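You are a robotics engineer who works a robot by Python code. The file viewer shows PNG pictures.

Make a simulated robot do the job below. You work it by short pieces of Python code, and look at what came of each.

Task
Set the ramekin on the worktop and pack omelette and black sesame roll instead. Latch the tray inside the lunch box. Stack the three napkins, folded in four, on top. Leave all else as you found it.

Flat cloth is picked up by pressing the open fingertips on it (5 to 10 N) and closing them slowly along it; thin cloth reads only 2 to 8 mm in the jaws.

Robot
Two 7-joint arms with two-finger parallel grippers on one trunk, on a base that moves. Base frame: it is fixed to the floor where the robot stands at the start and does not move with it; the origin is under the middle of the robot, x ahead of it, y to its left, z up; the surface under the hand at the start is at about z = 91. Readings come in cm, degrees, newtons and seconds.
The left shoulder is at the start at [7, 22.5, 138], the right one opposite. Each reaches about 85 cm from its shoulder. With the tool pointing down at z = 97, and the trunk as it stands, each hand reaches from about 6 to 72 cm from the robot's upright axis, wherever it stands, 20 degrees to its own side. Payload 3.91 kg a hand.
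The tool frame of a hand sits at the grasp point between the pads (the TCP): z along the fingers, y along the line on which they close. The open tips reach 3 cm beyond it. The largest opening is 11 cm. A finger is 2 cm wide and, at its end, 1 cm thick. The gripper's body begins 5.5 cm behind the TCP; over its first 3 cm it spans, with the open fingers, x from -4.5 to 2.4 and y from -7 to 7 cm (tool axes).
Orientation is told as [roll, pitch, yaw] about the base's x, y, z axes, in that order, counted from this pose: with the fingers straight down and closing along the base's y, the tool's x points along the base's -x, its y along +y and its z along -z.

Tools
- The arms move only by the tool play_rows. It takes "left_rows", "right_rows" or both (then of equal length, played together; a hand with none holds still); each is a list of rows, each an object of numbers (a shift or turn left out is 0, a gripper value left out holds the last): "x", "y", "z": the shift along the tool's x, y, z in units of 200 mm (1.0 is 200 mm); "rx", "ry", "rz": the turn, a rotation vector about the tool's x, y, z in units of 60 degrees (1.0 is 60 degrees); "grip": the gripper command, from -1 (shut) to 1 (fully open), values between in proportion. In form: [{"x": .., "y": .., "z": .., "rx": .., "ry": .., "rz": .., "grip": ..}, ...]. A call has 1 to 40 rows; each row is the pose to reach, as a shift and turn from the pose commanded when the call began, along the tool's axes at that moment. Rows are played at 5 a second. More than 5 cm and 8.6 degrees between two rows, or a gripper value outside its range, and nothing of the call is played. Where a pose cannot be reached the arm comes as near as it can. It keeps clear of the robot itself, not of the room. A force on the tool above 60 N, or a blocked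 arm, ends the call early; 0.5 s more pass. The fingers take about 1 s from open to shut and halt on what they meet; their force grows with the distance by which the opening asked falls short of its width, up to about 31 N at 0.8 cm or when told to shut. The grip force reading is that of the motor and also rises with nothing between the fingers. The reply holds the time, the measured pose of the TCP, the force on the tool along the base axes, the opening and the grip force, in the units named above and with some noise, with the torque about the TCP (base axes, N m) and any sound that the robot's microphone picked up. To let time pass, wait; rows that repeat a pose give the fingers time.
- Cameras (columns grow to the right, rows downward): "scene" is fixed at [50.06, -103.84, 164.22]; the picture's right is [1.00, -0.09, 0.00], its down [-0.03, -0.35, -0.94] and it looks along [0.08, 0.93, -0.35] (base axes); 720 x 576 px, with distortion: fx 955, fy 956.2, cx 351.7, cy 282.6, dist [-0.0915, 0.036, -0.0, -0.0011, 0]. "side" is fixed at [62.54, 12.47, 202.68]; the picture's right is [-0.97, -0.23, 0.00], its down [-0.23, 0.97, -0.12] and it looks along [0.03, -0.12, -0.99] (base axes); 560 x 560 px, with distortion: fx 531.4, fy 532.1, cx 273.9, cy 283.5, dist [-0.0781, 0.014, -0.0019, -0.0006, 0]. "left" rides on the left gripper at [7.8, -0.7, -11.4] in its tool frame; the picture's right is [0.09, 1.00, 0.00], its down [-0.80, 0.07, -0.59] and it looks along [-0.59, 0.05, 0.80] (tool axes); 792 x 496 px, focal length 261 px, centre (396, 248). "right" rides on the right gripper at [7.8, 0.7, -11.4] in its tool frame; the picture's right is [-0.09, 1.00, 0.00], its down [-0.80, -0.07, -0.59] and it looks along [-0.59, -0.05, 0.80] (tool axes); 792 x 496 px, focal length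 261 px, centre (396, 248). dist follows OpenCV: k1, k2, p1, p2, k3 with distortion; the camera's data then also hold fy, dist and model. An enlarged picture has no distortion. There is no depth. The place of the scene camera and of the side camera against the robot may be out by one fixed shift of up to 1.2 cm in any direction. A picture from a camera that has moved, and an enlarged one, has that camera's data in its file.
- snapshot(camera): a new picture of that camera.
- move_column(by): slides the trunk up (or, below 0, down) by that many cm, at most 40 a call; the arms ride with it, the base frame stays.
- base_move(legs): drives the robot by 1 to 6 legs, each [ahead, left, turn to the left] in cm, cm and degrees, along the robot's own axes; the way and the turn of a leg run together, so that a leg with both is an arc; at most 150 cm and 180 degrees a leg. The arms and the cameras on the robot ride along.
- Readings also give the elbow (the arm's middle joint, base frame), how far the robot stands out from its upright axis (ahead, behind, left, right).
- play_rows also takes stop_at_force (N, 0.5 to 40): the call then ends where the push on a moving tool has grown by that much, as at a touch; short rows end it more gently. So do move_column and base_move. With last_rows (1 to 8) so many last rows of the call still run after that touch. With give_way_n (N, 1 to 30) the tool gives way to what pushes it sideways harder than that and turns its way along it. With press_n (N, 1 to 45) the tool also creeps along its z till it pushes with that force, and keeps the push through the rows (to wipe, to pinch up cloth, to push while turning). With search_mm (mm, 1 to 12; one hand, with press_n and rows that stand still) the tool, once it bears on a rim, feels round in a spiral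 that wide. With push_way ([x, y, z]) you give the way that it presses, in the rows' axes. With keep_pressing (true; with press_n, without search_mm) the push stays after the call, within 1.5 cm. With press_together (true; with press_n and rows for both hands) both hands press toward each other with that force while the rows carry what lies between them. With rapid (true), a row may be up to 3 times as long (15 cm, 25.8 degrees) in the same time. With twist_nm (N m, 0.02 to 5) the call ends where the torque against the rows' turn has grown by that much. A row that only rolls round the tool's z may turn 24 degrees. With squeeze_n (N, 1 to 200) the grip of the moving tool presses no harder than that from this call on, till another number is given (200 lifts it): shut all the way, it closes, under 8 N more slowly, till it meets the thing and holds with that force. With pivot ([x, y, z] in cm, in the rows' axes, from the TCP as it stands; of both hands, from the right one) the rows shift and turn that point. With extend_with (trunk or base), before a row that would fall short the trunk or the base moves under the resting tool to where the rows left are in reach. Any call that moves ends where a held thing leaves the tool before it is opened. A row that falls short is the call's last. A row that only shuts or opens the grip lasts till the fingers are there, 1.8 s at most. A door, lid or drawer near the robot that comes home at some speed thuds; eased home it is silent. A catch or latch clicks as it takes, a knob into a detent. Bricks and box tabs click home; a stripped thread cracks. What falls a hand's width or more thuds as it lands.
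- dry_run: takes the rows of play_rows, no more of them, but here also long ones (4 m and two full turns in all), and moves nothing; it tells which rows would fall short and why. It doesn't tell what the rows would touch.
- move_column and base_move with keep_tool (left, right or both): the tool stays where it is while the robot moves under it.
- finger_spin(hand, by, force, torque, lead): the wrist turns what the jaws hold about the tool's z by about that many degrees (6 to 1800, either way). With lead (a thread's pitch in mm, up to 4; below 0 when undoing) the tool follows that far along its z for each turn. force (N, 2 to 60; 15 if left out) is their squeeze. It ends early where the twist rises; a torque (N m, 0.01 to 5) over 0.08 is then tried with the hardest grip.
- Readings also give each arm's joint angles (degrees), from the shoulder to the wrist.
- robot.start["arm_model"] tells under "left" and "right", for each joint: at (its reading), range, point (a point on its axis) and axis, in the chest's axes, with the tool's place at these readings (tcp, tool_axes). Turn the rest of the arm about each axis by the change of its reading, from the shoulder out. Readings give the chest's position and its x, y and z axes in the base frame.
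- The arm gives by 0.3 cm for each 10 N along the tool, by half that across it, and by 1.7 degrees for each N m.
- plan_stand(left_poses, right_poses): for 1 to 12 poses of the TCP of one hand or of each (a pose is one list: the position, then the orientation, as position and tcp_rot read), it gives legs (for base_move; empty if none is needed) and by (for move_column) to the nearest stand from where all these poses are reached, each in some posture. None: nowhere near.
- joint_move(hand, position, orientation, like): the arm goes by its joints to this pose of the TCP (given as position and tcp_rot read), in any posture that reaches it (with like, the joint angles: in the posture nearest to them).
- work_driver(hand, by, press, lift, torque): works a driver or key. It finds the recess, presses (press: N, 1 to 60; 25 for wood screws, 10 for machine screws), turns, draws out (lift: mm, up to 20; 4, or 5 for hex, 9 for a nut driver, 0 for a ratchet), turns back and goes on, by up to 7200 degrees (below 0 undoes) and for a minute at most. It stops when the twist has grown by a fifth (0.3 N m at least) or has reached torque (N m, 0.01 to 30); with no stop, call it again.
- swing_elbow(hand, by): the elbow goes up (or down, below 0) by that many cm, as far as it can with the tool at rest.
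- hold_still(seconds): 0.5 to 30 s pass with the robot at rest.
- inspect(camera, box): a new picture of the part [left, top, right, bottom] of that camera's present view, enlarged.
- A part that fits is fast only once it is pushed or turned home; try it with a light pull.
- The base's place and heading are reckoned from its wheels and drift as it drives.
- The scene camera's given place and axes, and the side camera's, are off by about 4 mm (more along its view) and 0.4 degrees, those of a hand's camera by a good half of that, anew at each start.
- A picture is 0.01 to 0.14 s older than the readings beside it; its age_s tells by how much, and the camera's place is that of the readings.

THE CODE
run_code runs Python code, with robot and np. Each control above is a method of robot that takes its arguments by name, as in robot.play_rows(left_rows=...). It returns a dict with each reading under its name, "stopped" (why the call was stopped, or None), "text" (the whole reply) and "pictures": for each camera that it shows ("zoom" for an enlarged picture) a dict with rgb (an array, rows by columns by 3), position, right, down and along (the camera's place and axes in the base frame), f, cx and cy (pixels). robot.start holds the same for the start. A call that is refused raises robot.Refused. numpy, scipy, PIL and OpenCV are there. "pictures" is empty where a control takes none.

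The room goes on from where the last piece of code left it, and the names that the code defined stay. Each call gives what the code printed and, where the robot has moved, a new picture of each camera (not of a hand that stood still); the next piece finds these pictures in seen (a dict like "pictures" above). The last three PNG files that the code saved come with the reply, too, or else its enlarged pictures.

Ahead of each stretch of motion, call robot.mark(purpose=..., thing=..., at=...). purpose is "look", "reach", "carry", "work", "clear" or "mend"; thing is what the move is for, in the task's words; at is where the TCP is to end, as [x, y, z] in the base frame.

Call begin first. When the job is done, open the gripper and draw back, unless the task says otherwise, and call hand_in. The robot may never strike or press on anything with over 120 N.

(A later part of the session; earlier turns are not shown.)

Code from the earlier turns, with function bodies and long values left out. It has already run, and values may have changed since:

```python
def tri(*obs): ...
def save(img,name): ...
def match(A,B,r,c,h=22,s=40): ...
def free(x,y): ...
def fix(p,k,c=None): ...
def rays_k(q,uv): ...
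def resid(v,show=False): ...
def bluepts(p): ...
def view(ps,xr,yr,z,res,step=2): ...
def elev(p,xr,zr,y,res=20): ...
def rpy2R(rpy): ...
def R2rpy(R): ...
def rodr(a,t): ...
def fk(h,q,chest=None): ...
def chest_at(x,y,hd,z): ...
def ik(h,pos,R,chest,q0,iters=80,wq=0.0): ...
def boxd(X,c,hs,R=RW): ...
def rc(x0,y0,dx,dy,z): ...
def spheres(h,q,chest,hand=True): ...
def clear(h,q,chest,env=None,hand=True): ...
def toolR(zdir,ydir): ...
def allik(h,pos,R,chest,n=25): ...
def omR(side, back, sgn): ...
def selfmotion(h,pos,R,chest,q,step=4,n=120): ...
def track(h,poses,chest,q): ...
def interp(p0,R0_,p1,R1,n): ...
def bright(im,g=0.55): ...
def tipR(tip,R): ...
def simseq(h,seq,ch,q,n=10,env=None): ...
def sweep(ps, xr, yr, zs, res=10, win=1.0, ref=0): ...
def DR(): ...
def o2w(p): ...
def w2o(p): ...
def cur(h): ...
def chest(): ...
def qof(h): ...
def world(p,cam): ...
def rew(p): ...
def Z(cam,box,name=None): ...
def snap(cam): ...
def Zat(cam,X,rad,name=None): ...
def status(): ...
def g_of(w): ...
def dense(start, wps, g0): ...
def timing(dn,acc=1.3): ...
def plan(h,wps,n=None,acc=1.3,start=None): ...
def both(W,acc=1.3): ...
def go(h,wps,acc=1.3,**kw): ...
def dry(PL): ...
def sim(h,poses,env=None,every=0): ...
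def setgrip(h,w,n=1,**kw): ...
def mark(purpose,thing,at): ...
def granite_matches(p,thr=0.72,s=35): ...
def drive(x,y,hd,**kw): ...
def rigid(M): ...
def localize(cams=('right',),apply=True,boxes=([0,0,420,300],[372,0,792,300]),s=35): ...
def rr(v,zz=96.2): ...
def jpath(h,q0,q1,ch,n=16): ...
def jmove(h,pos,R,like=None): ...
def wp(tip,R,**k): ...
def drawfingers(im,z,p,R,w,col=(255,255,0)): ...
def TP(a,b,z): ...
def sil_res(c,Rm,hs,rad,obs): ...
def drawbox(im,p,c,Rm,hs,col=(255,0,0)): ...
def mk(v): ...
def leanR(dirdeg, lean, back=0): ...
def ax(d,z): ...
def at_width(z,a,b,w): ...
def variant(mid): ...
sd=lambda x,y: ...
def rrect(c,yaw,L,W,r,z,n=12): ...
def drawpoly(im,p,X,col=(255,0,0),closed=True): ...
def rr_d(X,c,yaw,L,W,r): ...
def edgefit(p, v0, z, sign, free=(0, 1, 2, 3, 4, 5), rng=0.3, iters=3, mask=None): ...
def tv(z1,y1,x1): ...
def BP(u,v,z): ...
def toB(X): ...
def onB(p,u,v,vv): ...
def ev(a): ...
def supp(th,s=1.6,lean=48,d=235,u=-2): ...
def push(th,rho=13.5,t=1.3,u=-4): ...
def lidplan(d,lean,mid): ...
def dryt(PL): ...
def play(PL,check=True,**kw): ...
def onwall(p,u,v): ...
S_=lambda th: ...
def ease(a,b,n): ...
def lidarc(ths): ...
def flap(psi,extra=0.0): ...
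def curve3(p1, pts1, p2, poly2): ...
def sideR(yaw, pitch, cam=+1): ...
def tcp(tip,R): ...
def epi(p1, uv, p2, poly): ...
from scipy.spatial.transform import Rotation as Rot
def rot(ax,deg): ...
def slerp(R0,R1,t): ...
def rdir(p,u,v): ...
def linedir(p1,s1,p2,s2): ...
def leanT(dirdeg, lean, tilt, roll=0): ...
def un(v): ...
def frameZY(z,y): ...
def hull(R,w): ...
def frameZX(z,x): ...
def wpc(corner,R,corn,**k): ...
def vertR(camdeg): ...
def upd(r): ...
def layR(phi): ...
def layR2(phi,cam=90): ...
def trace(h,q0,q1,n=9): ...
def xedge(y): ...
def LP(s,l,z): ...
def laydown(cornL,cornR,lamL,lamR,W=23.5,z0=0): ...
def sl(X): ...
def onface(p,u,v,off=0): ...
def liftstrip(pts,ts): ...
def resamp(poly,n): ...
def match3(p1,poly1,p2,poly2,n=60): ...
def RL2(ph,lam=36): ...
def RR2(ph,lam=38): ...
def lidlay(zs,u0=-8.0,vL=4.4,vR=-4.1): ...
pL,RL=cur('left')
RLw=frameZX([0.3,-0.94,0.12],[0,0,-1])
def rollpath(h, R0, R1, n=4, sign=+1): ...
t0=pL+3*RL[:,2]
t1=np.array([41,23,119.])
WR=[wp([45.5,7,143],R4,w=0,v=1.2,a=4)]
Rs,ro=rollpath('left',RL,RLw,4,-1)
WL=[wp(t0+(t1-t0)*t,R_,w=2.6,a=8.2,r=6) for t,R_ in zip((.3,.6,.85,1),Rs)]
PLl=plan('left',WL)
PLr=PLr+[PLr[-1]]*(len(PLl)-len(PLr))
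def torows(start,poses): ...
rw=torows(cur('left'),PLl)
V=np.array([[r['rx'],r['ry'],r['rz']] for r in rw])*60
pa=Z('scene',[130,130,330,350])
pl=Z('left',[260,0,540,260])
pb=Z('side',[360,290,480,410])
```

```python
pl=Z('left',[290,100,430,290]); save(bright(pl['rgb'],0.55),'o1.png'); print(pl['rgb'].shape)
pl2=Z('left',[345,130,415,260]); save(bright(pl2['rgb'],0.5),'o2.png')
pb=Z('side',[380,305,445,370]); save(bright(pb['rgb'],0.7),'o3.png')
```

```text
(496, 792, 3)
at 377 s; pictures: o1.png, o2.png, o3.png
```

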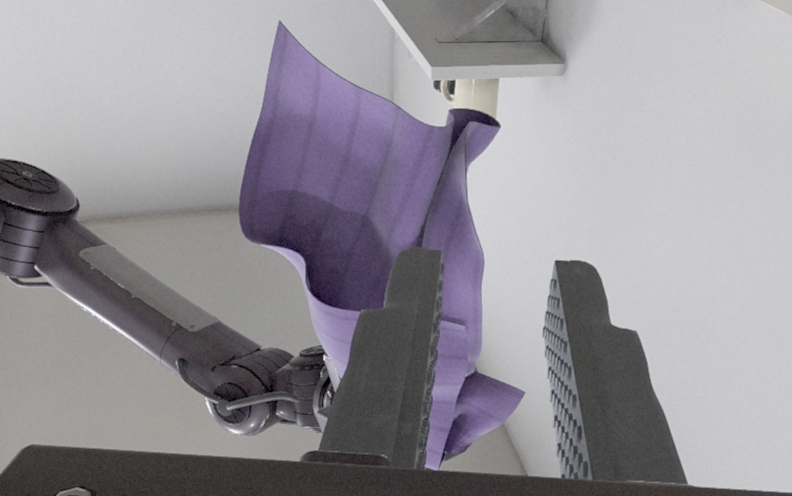

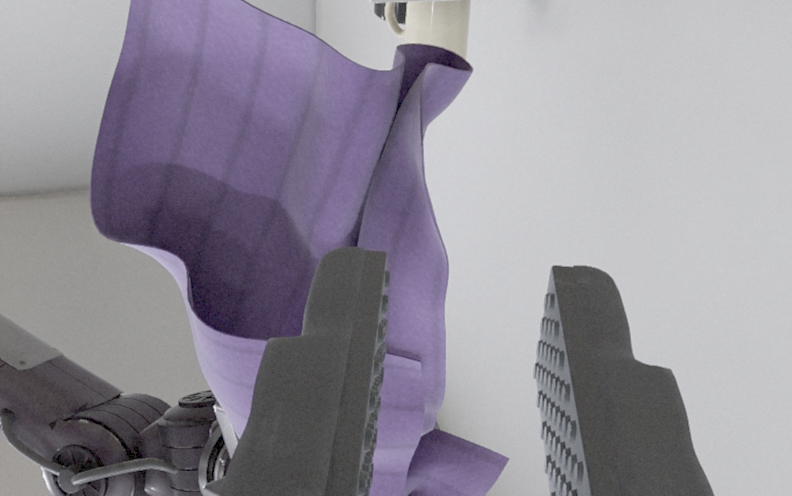

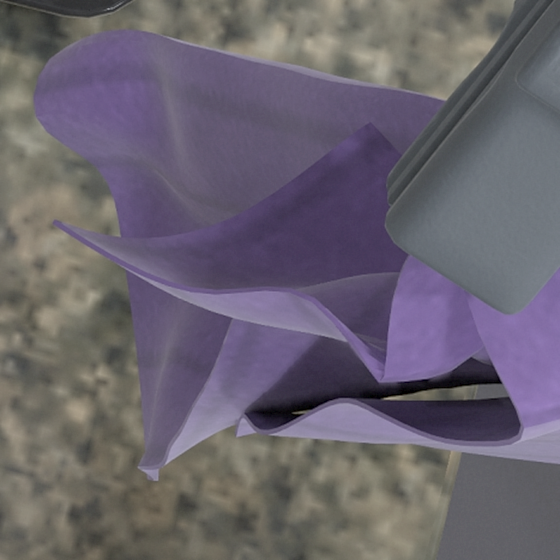

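```python
print('C3',tri((pl2,420,358),(pb,237,435)))
print('C4',tri((pl,279,21),(pa,230,544)))
edge=[(428,65),(421,100),(423,135),(428,190),(445,250),(447,290),(443,380),(436,430)]
for uv in [(157,480),(138,466),(155,465),(232,320),(200,390),(130,290),(105,175)]:
    print(uv,epi(pb,uv,pl2,edge))
pl3=Z('left',[365,135,395,200]); save(bright(pl3['rgb'],0.5),'o1.png')
pb3=Z('side',[388,340,412,364]); save(bright(pb3['rgb'],0.7),'o2.png')
```

```text
C3 (array([ 44.7 ,   9.83, 130.89]), array([0.13, 0.13]))
C4 (array([ 37.65,   3.22, 118.92]), array([0.11, 0.11]))
(157, 480) (array([ 45.3 ,  10.78, 129.24]), np.float64(0.01), array([445., 335.]))
(138, 466) (array([ 44.34,  10.47, 123.53]), np.float64(0.0), array([426.5, 173.5]))
(155, 465) (array([ 45.38,  10.54, 129.24]), np.float64(0.0), array([445.2, 330.5]))
(232, 320) (array([ 46.22,   8.34, 135.84]), np.float64(0.0), array([436., 430.]))
(200, 390) (array([ 45.89,   9.36, 133.36]), np.float64(0.0), array([440.2, 400. ]))
(130, 290) (array([ 45.01,   7.43, 123.09]), np.float64(0.0), array([421.6, 110.5]))
(105, 175) (array([ 45.74,   5.47, 122.52]), np.float64(0.0), array([428.,  65.]))
at 377 s; pictures: o1.png, o2.png
```

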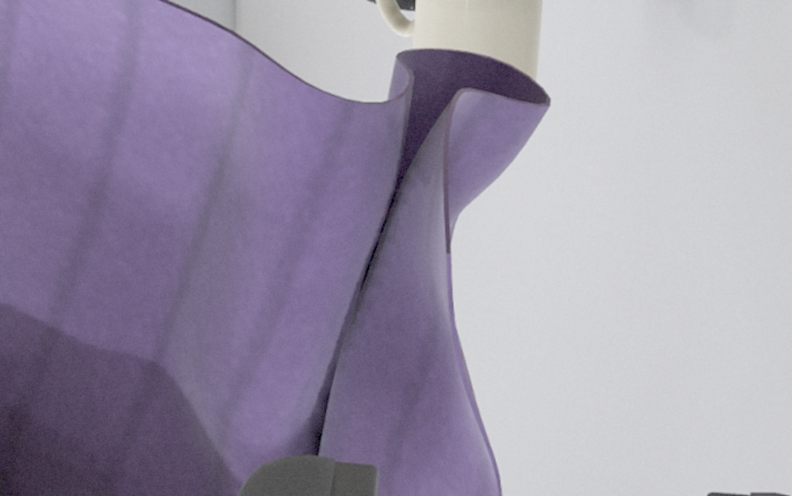

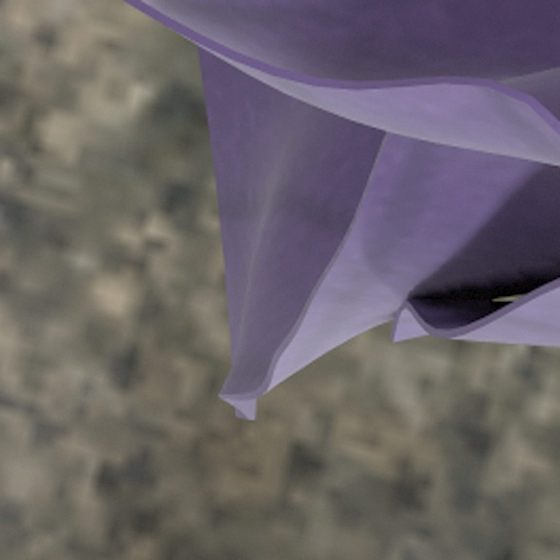

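```python
C2,e=tri((pl3,448,252),(pb3,253,419)); print(C2,e)
for uv in [(446,180),(447,130),(462,90)]:
    print('bottom edge',epi(pl3,uv,pb,[(157,480),(148,420),(135,320),(118,210),(100,170),(50,135)]))
for uv in [(452,290),(458,345),(480,410),(498,480)]:
    print('side edge',epi(pl3,uv,pb3,[(253,419),(235,405),(220,396)]), epi(pl3,uv,pb3,[(220,396),(255,400),(272,385)]))
```

```text
[ 43.92  10.64 122.57] [0.18 0.18]
bottom edge (array([ 44.97,   7.47, 123.02]), np.float64(0.0), array([130.75, 292.5 ]))
bottom edge (array([ 45.24,   6.51, 122.66]), np.float64(0.0), array([122.25, 237.5 ]))
bottom edge (array([ 45.74,   5.53, 122.47]), np.float64(0.0), array([103.6, 178. ]))
side edge (array([ 44.24,  10.48, 123.22]), np.float64(0.0), array([221.5, 396.9])) (array([ 44.24,  10.47, 123.22]), np.float64(0.0), array([221.75, 396.2 ]))
side edge (array([ 44.38,  10.52, 124.08]), np.float64(0.0), array([226.75, 400.05])) (array([ 44.39,  10.49, 124.1 ]), np.float64(0.0), array([227. , 396.8]))
side edge (array([ 44.75,  10.54, 125.19]), np.float64(0.05), array([221.5, 396.9])) (array([ 44.76,  10.54, 125.19]), np.float64(0.05), array([220., 396.]))
side edge (array([ 45.09,  10.58, 126.44]), np.float64(0.09), array([220., 396.])) (array([ 45.09,  10.58, 126.44]), np.float64(0.09), array([220., 396.]))
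at 377 s; pictures: none, as the robot has not moved
```

```python
nrm=un([0.92,0.27,-0.22])
Rg=frameZY([0.33,-0.85,0.42],nrm)
if Rg[2,0]>0: Rg=frameZY([0.33,-0.85,0.42],-nrm)
print(Rg.round(2))
corn=np.array([0.55,0,0.55]); Cg=np.array([43.85,10.62,122.57])
w1=wpc(Cg,Rg,corn,w=2.6,v=1.0); w0=wpc(Cg-Rg[:,2]*4,Rg,corn,w=2.6,v=2,r=2)
PL={'left':plan('left',[w0,w1],acc=0.8)}; sim('left',PL['left'])
mark('reach','corner of the purple napkin',w1['p'])
play(PL); status()
pl=Z('left',[330,130,470,290]); save(bright(pl['rgb'],0.55),'o1.png')
pb=Z('side',[375,325,435,385]); save(bright(pb['rgb'],0.7),'o2.png')
```

```text
[[-0.07  0.94  0.35]
 [-0.46  0.27 -0.84]
 [-0.88 -0.22  0.41]]
sim left 11 rows; end q [ 56.  44. -99. 106.  44.  19.  77.] maxerr 0.01 clear (12.0, 'box', 'cam', 5)
left pos [ 43.66  11.26 122.77] rpy [-152.   -62.3   80.9] w 2.42 ff 0.0 F [-0.4, 3.4, -0.7] q [57, 44, -100, 106, 44, 20, 77] elb [ 23.  57. 125.]
right pos [ 44.65   4.51 144.53] rpy [-60.3   0.1 159.9] w 0.2 ff 31.7 F [1.9, 0.7, 0.3] q [127, 64, -98, 110, -40, 38, 7] elb [ 12. -33. 147.]
base [-4.52, 16.68, -3.0] chest z 138.14 t 379.8 stopped None
at 380 s; pictures: scene, left, side, o1.png, o2.png
```

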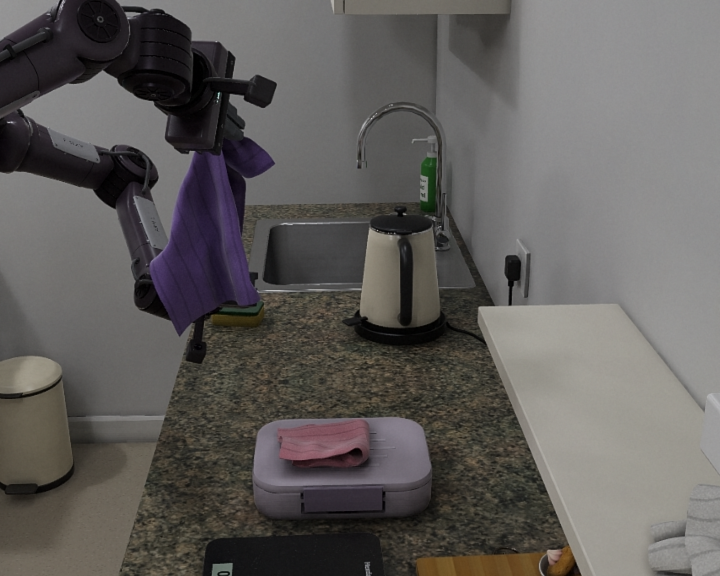

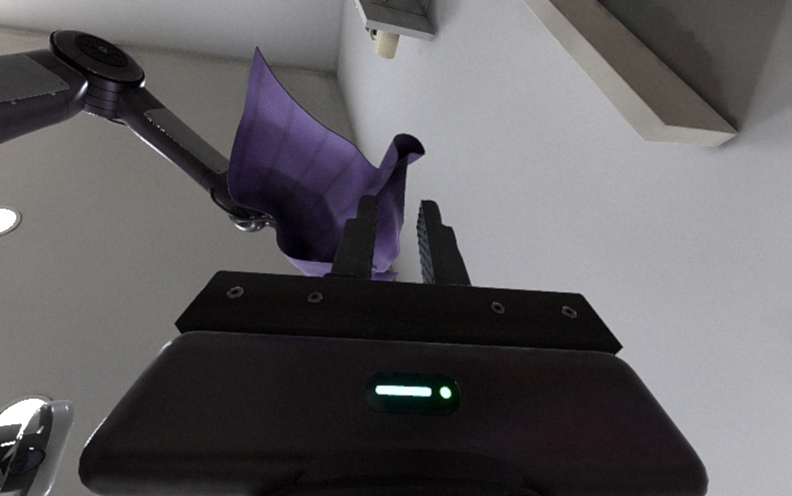

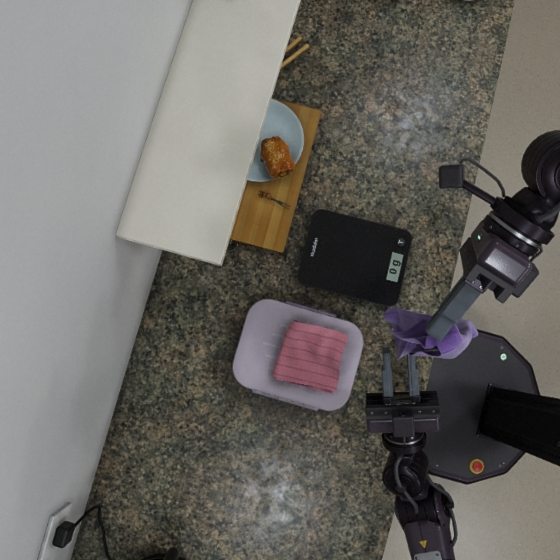

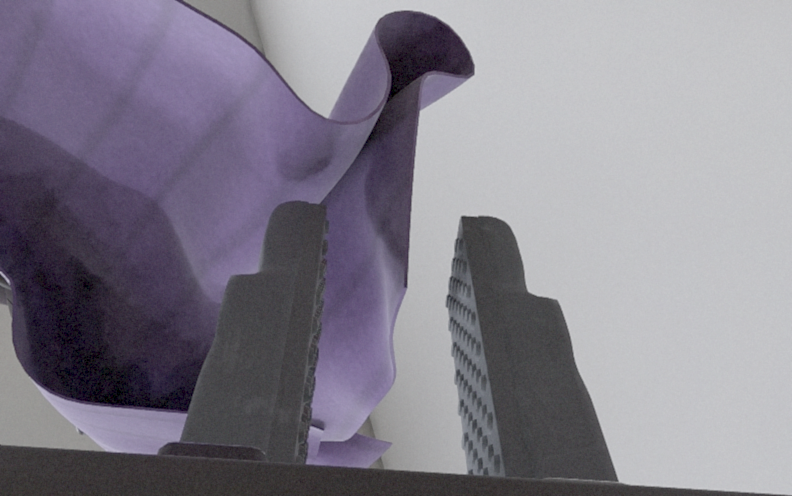

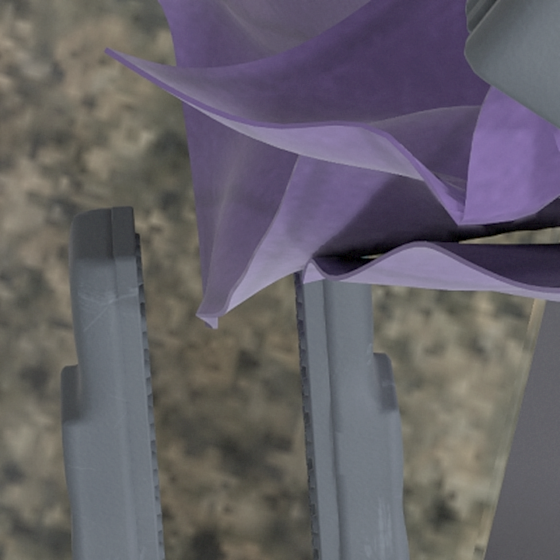

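```python
X,e=tri((pl,406,286),(pb,216,328)); p,R=cur('left'); cornL=R.T@(X-p); print(X,e,cornL)
setgrip('left',0,2); status()
```

```text
[ 43.84  10.54 122.29] [0.16 0.16] [0.74 0.08 0.47]
left pos [ 43.71  11.3  122.8 ] rpy [-151.9  -62.4   80.8] w 0.18 ff 31.2 F [-0.8, 3.2, -0.2] q [57, 44, -100, 106, 44, 19, 77] elb [ 23.  57. 125.]
right pos [ 44.66   4.51 144.53] rpy [-60.3   0.1 159.9] w 0.2 ff 31.2 F [1.9, 0.7, 0.3] q [127, 64, -98, 110, -40, 38, 7] elb [ 12. -33. 147.]
base [-4.52, 16.68, -3.0] chest z 138.14 t 381.0 stopped None
at 381 s; pictures: scene, left, side
```

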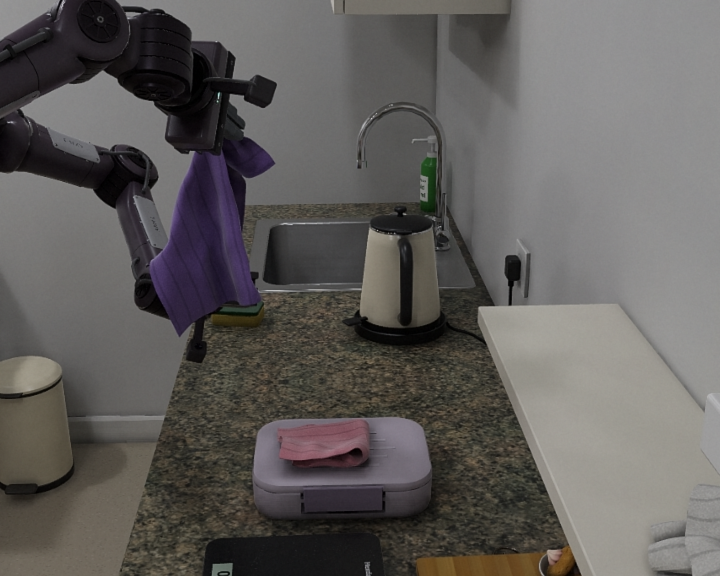

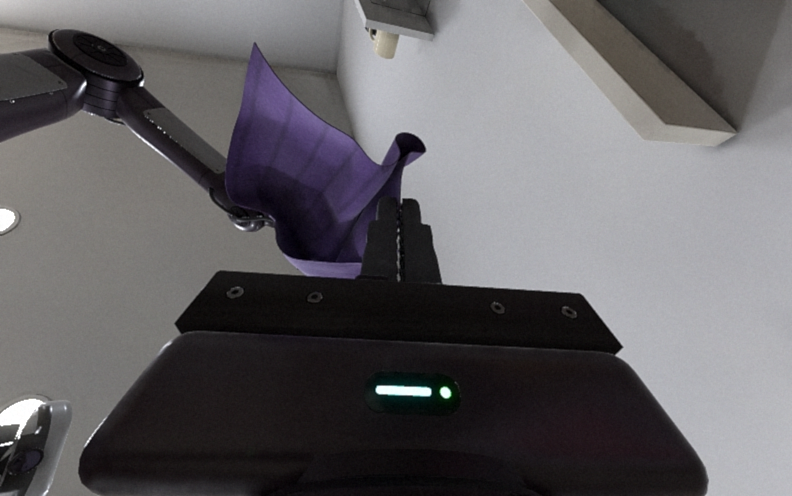

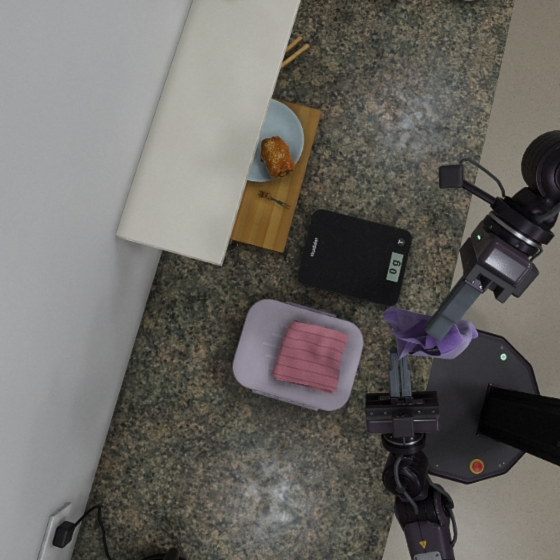

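```python
pL,RL=cur('left'); pR,RR=cur('right')
RLhang=leanT(90,42,18); RRw=frameZX([0.3,0.94,0.1],[0,0,-1])
cL0=pL+RL@cornL; tR0=pR+3*RR[:,2]
WL=[];WR=[]
for t,th in zip((.25,.5,.75,1),(45,80,112,142)):
    d=np.array([0,np.sin(np.radians(th)),-np.cos(np.radians(th))])*10.2; c=np.array([45,9,132.8])
    WL.append(wpc(c+d,slerp(RL,RLhang,t),cornL,w=0,v=1.8,r=4)); WR.append(wp(c-d+[0.6,0,0],slerp(RR,RRw,t),w=0,v=1.8,r=4))
PL=both({'left':WL,'right':WR},acc=0.6)
print([round(float(np.linalg.norm(a[0]+a[1]@cornL-b[0]-2*b[1][:,2])),1) for a,b in zip(PL['left'],PL['right'])])
sim('left',PL['left']); sim('right',PL['right'])
# let go and draw back a little
e=PL['right'][-1]; back=[(e[0]-e[1][:,2]*s,e[1],g_of(2.7)) for s in (0,0,0,0.5,1.5,2.7,3.5,3.8)]
PL['right']+=back; PL['left']+=[PL['left'][-1]]*len(back)
print(dryt(PL))
```

```text
[21.3, 20.8, 20.5, 20.5, 20.4, 20.4, 20.4, 20.5, 20.6, 20.5, 20.5, 20.5, 20.5, 20.6, 20.9, 21.1]
sim left 16 rows; end q [127.  43. -95. 106. -52.  28.  82.] maxerr 0.02 clear (12.9, 'box', 'cam', 0)
sim right 16 rows; end q [  75.   75. -103.  108.   21.   43.   79.] maxerr 0.01 clear (19.4, 'scale', 'cam', 15)
every row is in reach
at 381 s; pictures: scene, side
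```

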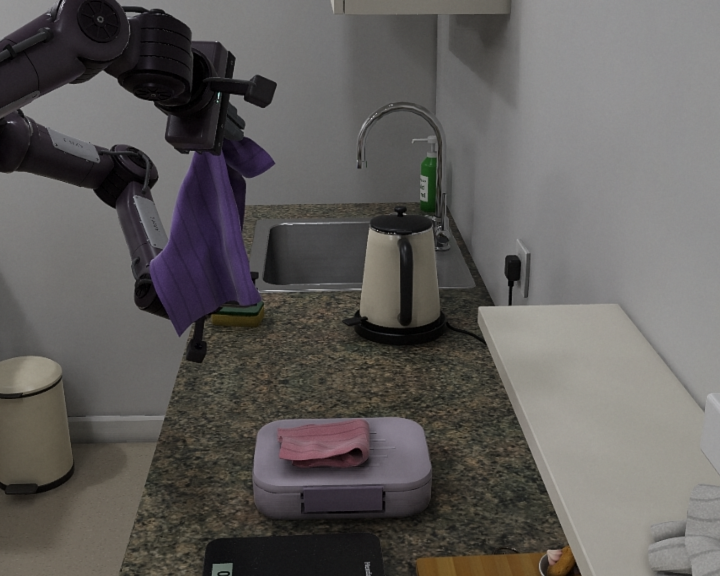

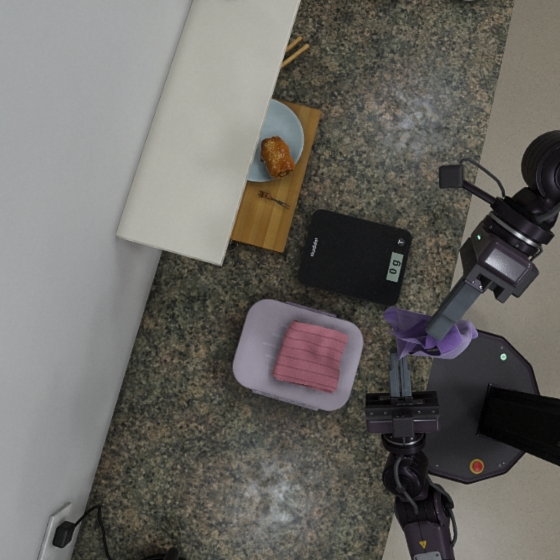

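```python
mark('carry','purple napkin, by its corner',PL['left'][-1][0])
play(PL); status()
pa=Z('scene',[150,130,350,390]); pr=Z('right',[260,60,540,290]); pb=Z('side',[360,290,480,410])
save(bright(pa['rgb'],0.6),'o1.png'); save(bright(pb['rgb'],0.7),'o2.png'); save(bright(pr['rgb'],0.6),'o3.png')
```

```text
left pos [ 44.63  15.14 141.62] rpy [  23.5  -39.9 -105.5] w 0.18 ff 31.1 F [-1.0, 3.3, 0.8] q [127, 43, -95, 106, -51, 28, 82] elb [ 23.  57. 152.]
right pos [ 43.47  -3.59 124.04] rpy [-179.   -84.4 -108.6] w 2.7 ff 0.0 F [0.5, 2.6, 1.2] q [73, 79, -101, 108, 22, 49, 79] elb [  7. -35. 136.]
base [-4.52, 16.68, -3.0] chest z 138.15 t 387.3 stopped None
at 388 s; pictures: scene, right, left, side, o1.png, o2.png, o3.png
```

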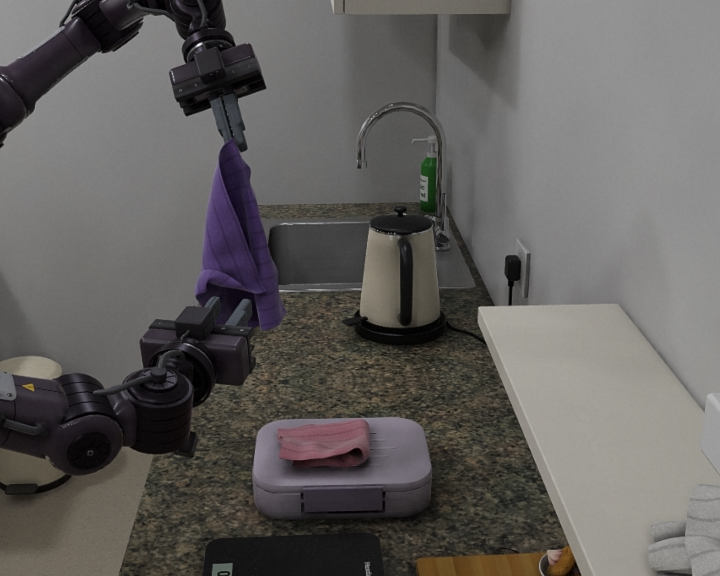

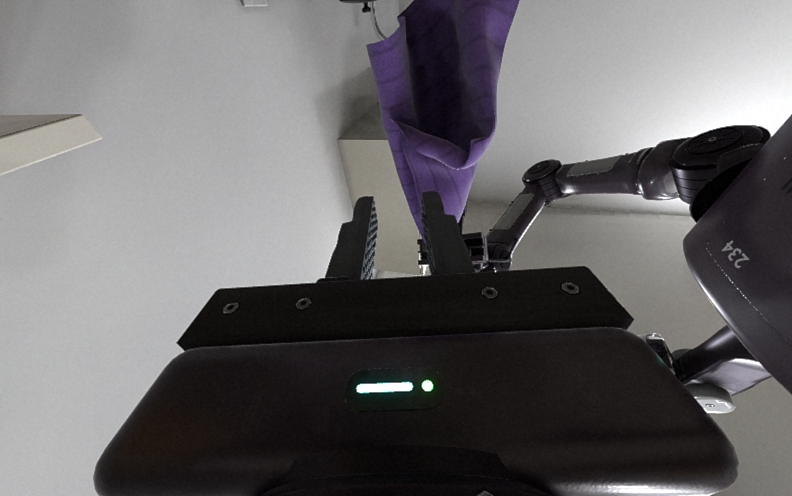

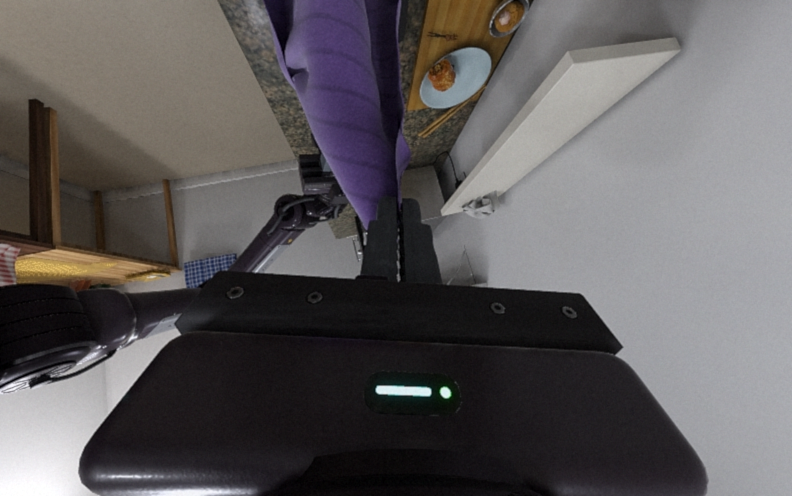

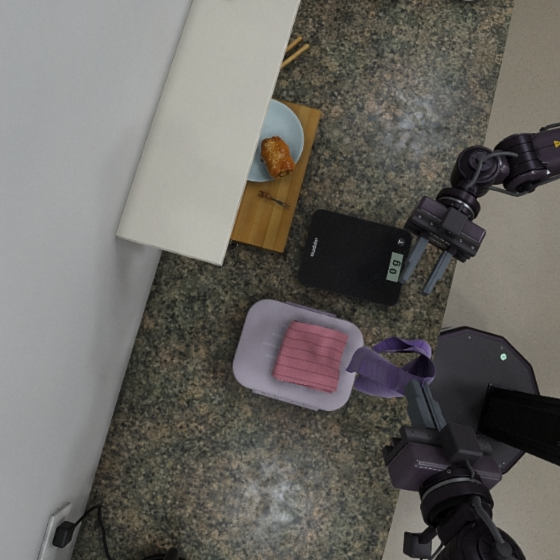

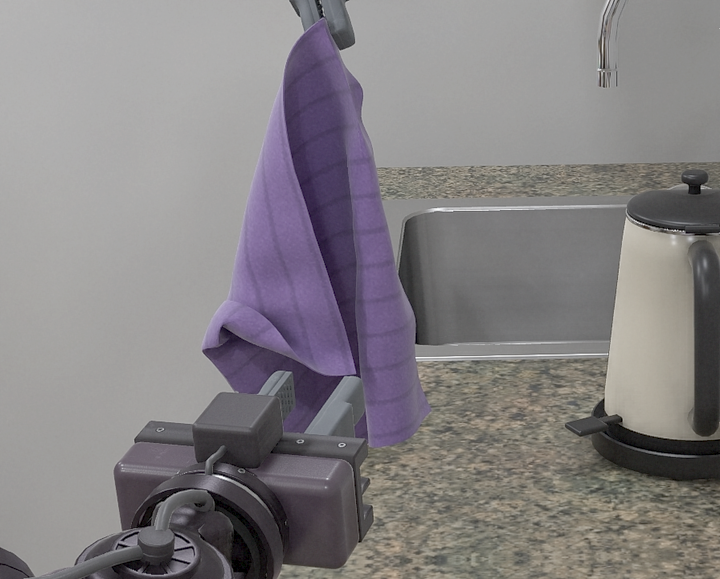

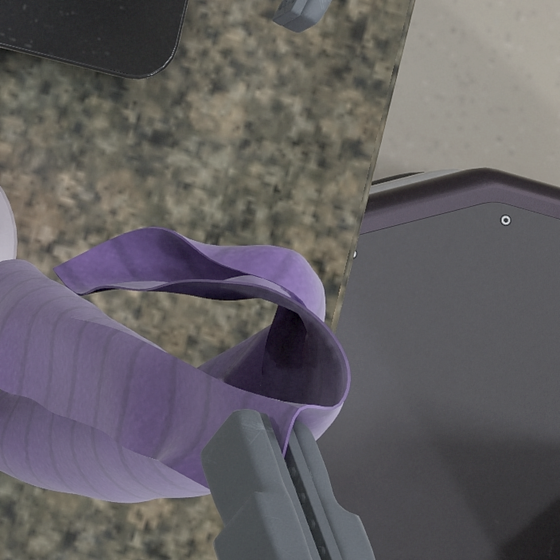

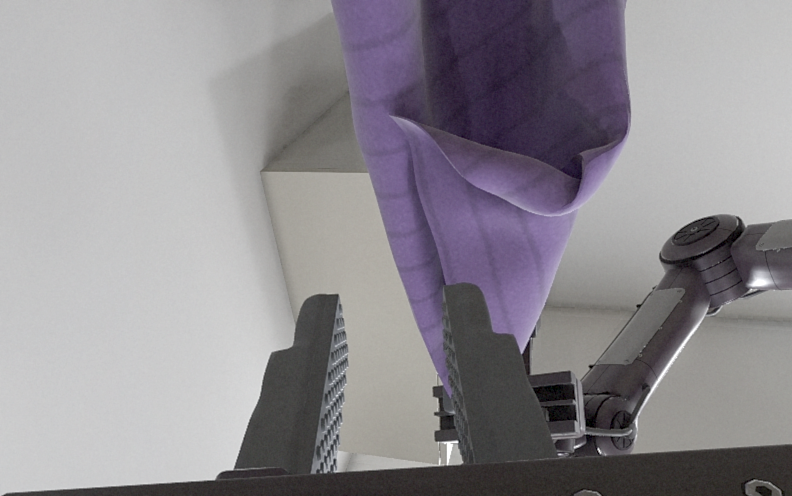

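```python
pa=Z('scene',[185,240,295,345]); pr=Z('right',[350,60,510,190]); pb=Z('side',[340,320,440,410])
save(bright(pa['rgb'],0.6),'o1.png'); save(bright(pb['rgb'],0.7),'o2.png'); save(bright(pr['rgb'],0.6),'o3.png')
```

```text
at 391 s; pictures: o1.png, o2.png, o3.png
```

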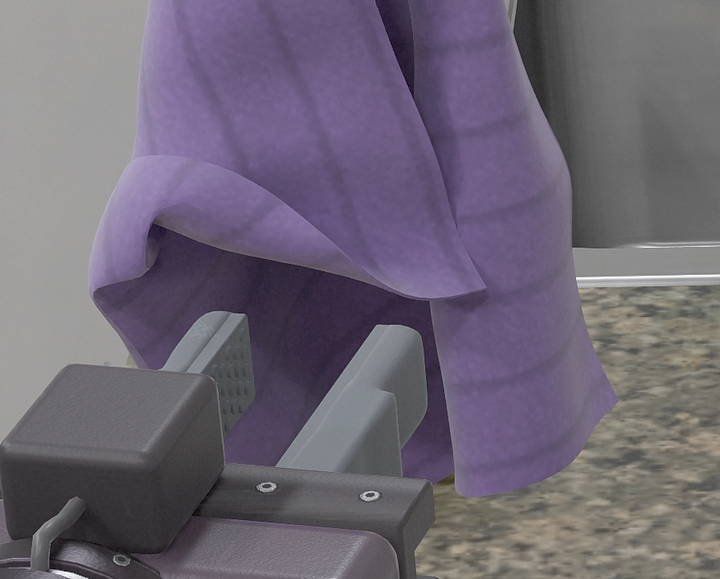

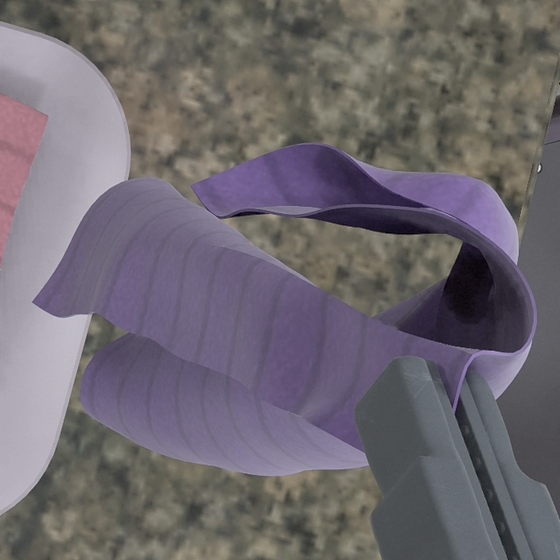

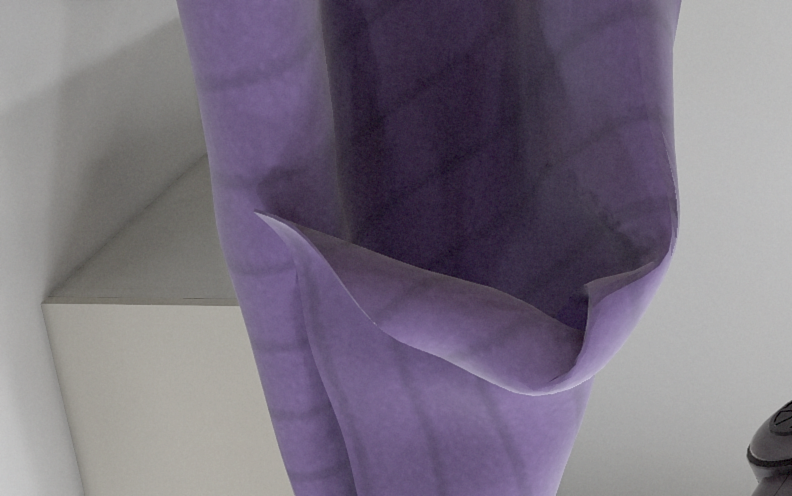

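```python
C1,e=tri((pa,487,290),(pb,192,186),(pr,253,211)); print(C1,e)
Eb=match3(pa,[(487,290),(450,297),(410,296),(370,275),(330,240),(290,207),(230,170)],pb,[(192,186),(240,165),(290,145),(325,145),(355,162),(390,190),(440,207)]); print(Eb[::7].round(2))
Ec=match3(pa,[(487,290),(465,245),(445,195),(425,125),(400,60),(378,0)],pb,[(192,186),(205,205),(220,216),(250,208),(310,210),(350,205)]); print(Ec[::7].round(2))
print('C4',tri((pa,620,400),(pb,32,302)))
p,R=cur('left'); print(p+3*R[:,2],R.round(2))
```

```text
[ 47.64   9.45 121.92] [0.04 0.12 0.15]
[[ 47.51   9.45 121.92]
 [ 46.82   8.96 121.99]
 [ 46.14   8.44 122.22]
 [ 45.46   7.95 122.7 ]
 [ 44.81   7.7  123.28]
 [ 44.25   7.76 123.84]
 [ 43.65   8.03 124.3 ]
 [ 43.02   8.4  124.69]
 [ 42.37   8.56 125.09]
 [ 41.84   8.65 125.37]]
[[ 47.55   9.51 121.97]
 [ 47.3    9.84 122.49]
 [ 46.99  10.11 123.22]
 [ 46.73  10.03 124.09]
 [ 46.53   9.86 125.02]
 [ 46.33   9.8  125.9 ]
 [ 46.07   9.74 126.75]
 [ 45.82   9.68 127.6 ]
 [ 45.57   9.6  128.45]
 [ 45.32   9.44 129.  ]]
C4 (array([ 50.57,  13.68, 117.35]), array([0.02, 0.02]))
[ 45.32  13.12 139.51] [[ 0.2   0.95  0.23]
 [ 0.74  0.   -0.67]
 [-0.64  0.31 -0.7 ]]
at 391 s; pictures: none, as the robot has not moved
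```

```python
pL,RL=cur('left')
RLt=frameZX([0.12,-0.1,-1],[np.cos(np.radians(-5)),np.sin(np.radians(-5)),0])
W=[wp([43,14,139],RLt,w=0,v=1,a=6)]
PL={'left':plan('left',W,acc=0.3)}; sim('left',PL['left'])
mark('work','purple napkin: turn its next corner to the right hand',PL['left'][-1][0])
play(PL); status()
pa=Z('scene',[150,130,350,390]); pr=Z('right',[300,0,580,260]); pb=Z('side',[340,290,480,410])
save(bright(pa['rgb'],0.6),'o1.png'); save(bright(pb['rgb'],0.7),'o2.png'); save(bright(pr['rgb'],0.6),'o3.png')
```

```text
sim left 18 rows; end q [ 156.    6. -125.   87.  -59.   61.   -9.] maxerr 0.01 clear (38.2, 'shelf', 'body', 3)
left pos [ 42.7   14.27 141.99] rpy [  4.8   7.4 175.6] w 0.18 ff 31.1 F [2.9, 3.2, -0.3] q [155, 6, -124, 86, -62, 60, -11] elb [ 17.  40. 165.]
right pos [ 43.53  -3.65 124.05] rpy [-178.9  -84.3 -108.6] w 2.7 ff 0.0 F [1.5, 2.6, 2.5] q [73, 79, -101, 108, 21, 49, 79] elb [  7. -35. 136.]
base [-4.52, 16.68, -3.0] chest z 138.13 t 394.9 stopped None
at 396 s; pictures: scene, left, side, o1.png, o2.png, o3.png
```

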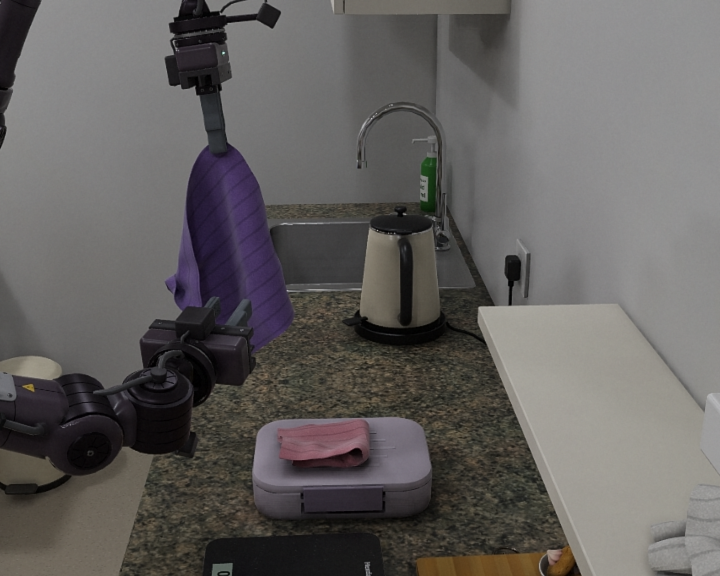

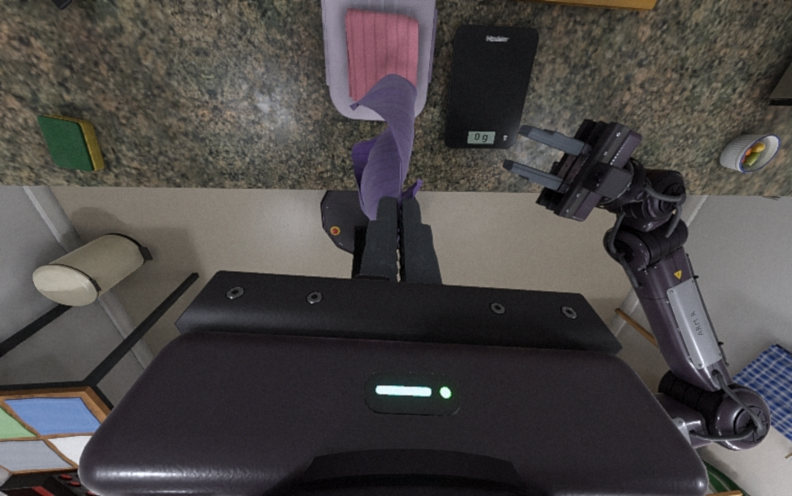

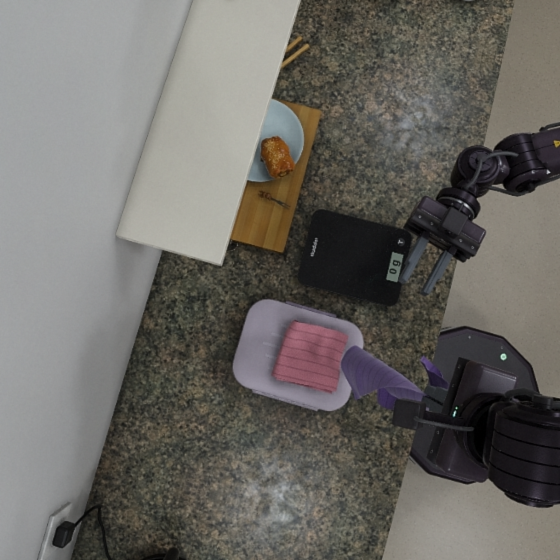

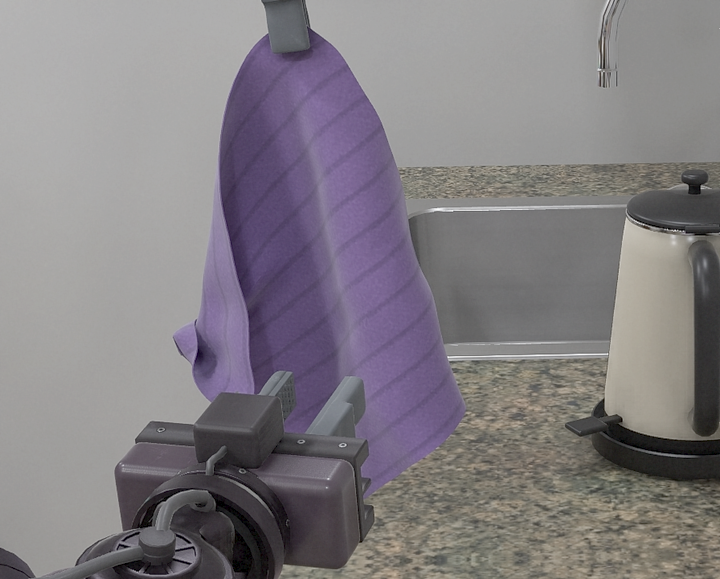

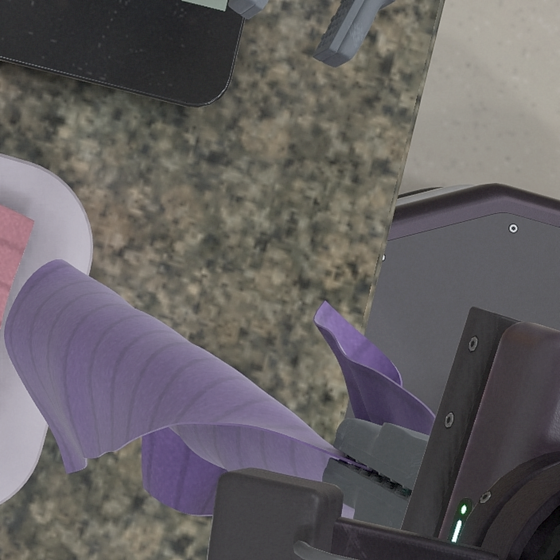

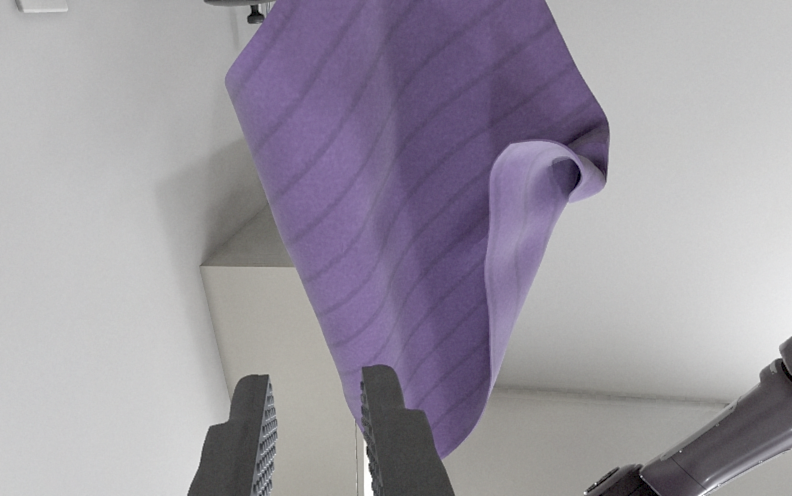

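```python
pr=Z('right',[450,50,560,150]); pb=Z('side',[405,345,465,405]); pl=Z('left',[385,165,445,215]); pa=Z('scene',[150,250,230,325])
save(bright(pr['rgb'],0.6),'o1.png'); save(bright(pb['rgb'],0.7),'o2.png'); save(bright(pa['rgb'],0.6),'o3.png')
```

```text
at 397 s; pictures: o1.png, o2.png, o3.png
```

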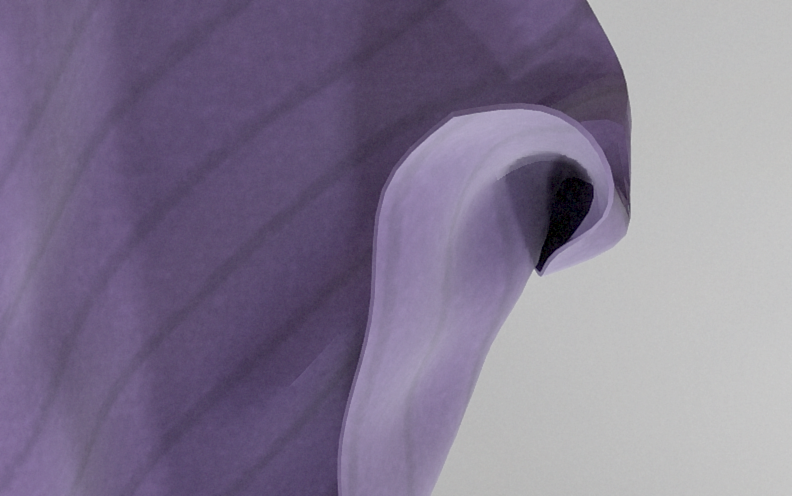

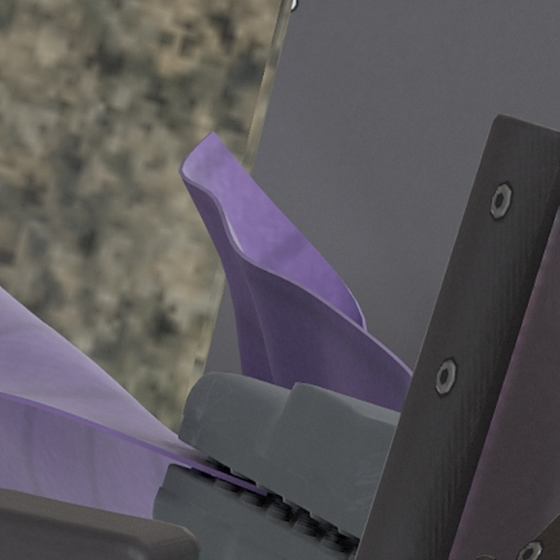

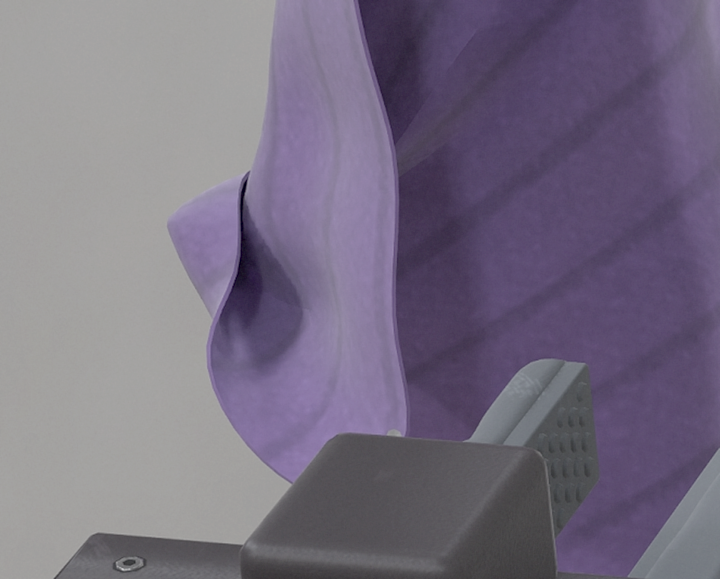

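```python
C1,e=tri((pr,452,115),(pb,213,133)); print(C1,e)
Ec=match3(pr,[(452,115),(410,150),(382,195),(374,260),(368,320),(345,410)],pb,[(213,133),(192,152),(181,170),(205,190),(222,218),(240,255)]); print(Ec[::7].round(2))
Eb=match3(pr,[(452,115),(490,106),(540,106),(585,132),(608,175),(608,210)],pb,[(213,133),(260,187),(310,245),(350,295),(365,328)]); print(Eb[::7].round(2))
Eb2=match3(pr,[(530,105),(585,132),(608,175),(608,210),(560,250),(540,272)],pa,[(290,483),(250,445),(218,395),(208,350),(235,275),(247,175)]); print(Eb2[::7].round(2))
```

```text
[ 38.41   9.14 119.18] [0.07 0.07]
[[ 38.42   9.16 119.18]
 [ 38.56   9.4  119.28]
 [ 38.79   9.69 119.55]
 [ 39.01   9.92 119.95]
 [ 39.15   9.94 120.4 ]
 [ 39.18   9.98 120.91]
 [ 39.15  10.1  121.48]
 [ 39.11  10.23 122.07]
 [ 39.14  10.4  122.7 ]
 [ 39.19  10.57 123.35]
 [ 39.16  10.81 123.71]
 [ 39.09  11.06 123.82]]
[[ 38.4    9.14 119.17]
 [ 38.16   9.25 119.12]
 [ 37.81   9.52 119.14]
 [ 37.43   9.82 119.2 ]
 [ 37.07  10.12 119.37]
 [ 36.73  10.43 119.57]
 [ 36.43  10.74 119.83]
 [ 36.14  11.06 120.2 ]
 [ 35.92  11.39 120.61]
 [ 35.77  11.78 120.95]]
[[ 37.22  10.26 119.28]
 [ 37.05  10.11 119.4 ]
 [ 36.63  10.52 119.64]
 [ 36.31  10.75 119.97]
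 [ 36.04  11.02 120.35]
 [ 35.86  11.34 120.78]
 [ 35.77  12.25 121.12]
 [ 35.93  12.93 121.53]
 [ 36.08  13.62 121.97]
 [ 36.12  14.43 122.39]
 [ 36.11  15.37 122.74]]
at 397 s; pictures: none, as the robot has not moved
```

```python
zg=un([-0.15,0.87,0.47]); n=un([0.5,0.68,-0.52]); yg=un(n-zg*(n@zg))
Rg=frameZY(zg,yg)
if Rg[0,0]>0: Rg=frameZY(zg,-yg)
print(Rg.round(2)); sg=np.sign(Rg[:,1]@n)
corn=np.array([0.15,0.25*sg,0.55])
w1=wpc(C1,Rg,corn,w=2.7,v=1.0); w0=wpc(C1-Rg[:,2]*4.5,Rg,corn,w=2.7,v=2,r=2)
PL={'right':plan('right',[w0,w1],acc=0.8)}; sim('right',PL['right']); print(dryt(PL))
print(((Ec-w1['p'])@Rg)[::10].round(2)); print(((Eb-w1['p'])@Rg)[::10].round(2))
save(drawfingers(bright(pr['rgb'],0.6).copy(),pr,w1['p'],Rg,2.6),'o1.png'); save(drawfingers(bright(pb['rgb'],0.7).copy(),pb,w1['p'],Rg,2.6),'o2.png')
```

```text
[[-0.81 -0.57 -0.15]
 [ 0.16 -0.46  0.87]
 [-0.56  0.68  0.47]]
sim right 14 rows; end q [ 45.  49. -84.  92.  34.  72. 135.] maxerr 0.02 clear (9.7, 'scale', 'j6', 9)
every row is in reach
[[ 0.15 -0.27  0.57]
 [-0.11 -0.43  0.94]
 [-0.59 -0.45  1.46]
 [-1.1  -0.13  1.77]
 [-1.51  0.35  2.24]
 [-1.91  0.86  2.82]
 [-2.43  1.33  3.44]
 [-2.73  1.63  4.02]
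 [-2.68  1.63  4.41]]
[[ 0.17 -0.25  0.55]
 [ 0.54 -0.17  0.76]
 [ 1.   -0.01  1.25]
 [ 1.35  0.24  1.81]
 [ 1.62  0.5   2.41]
 [ 1.74  0.88  3.11]
 [ 1.71  1.2   3.87]]
at 397 s; pictures: scene, side, o1.png, o2.png
```

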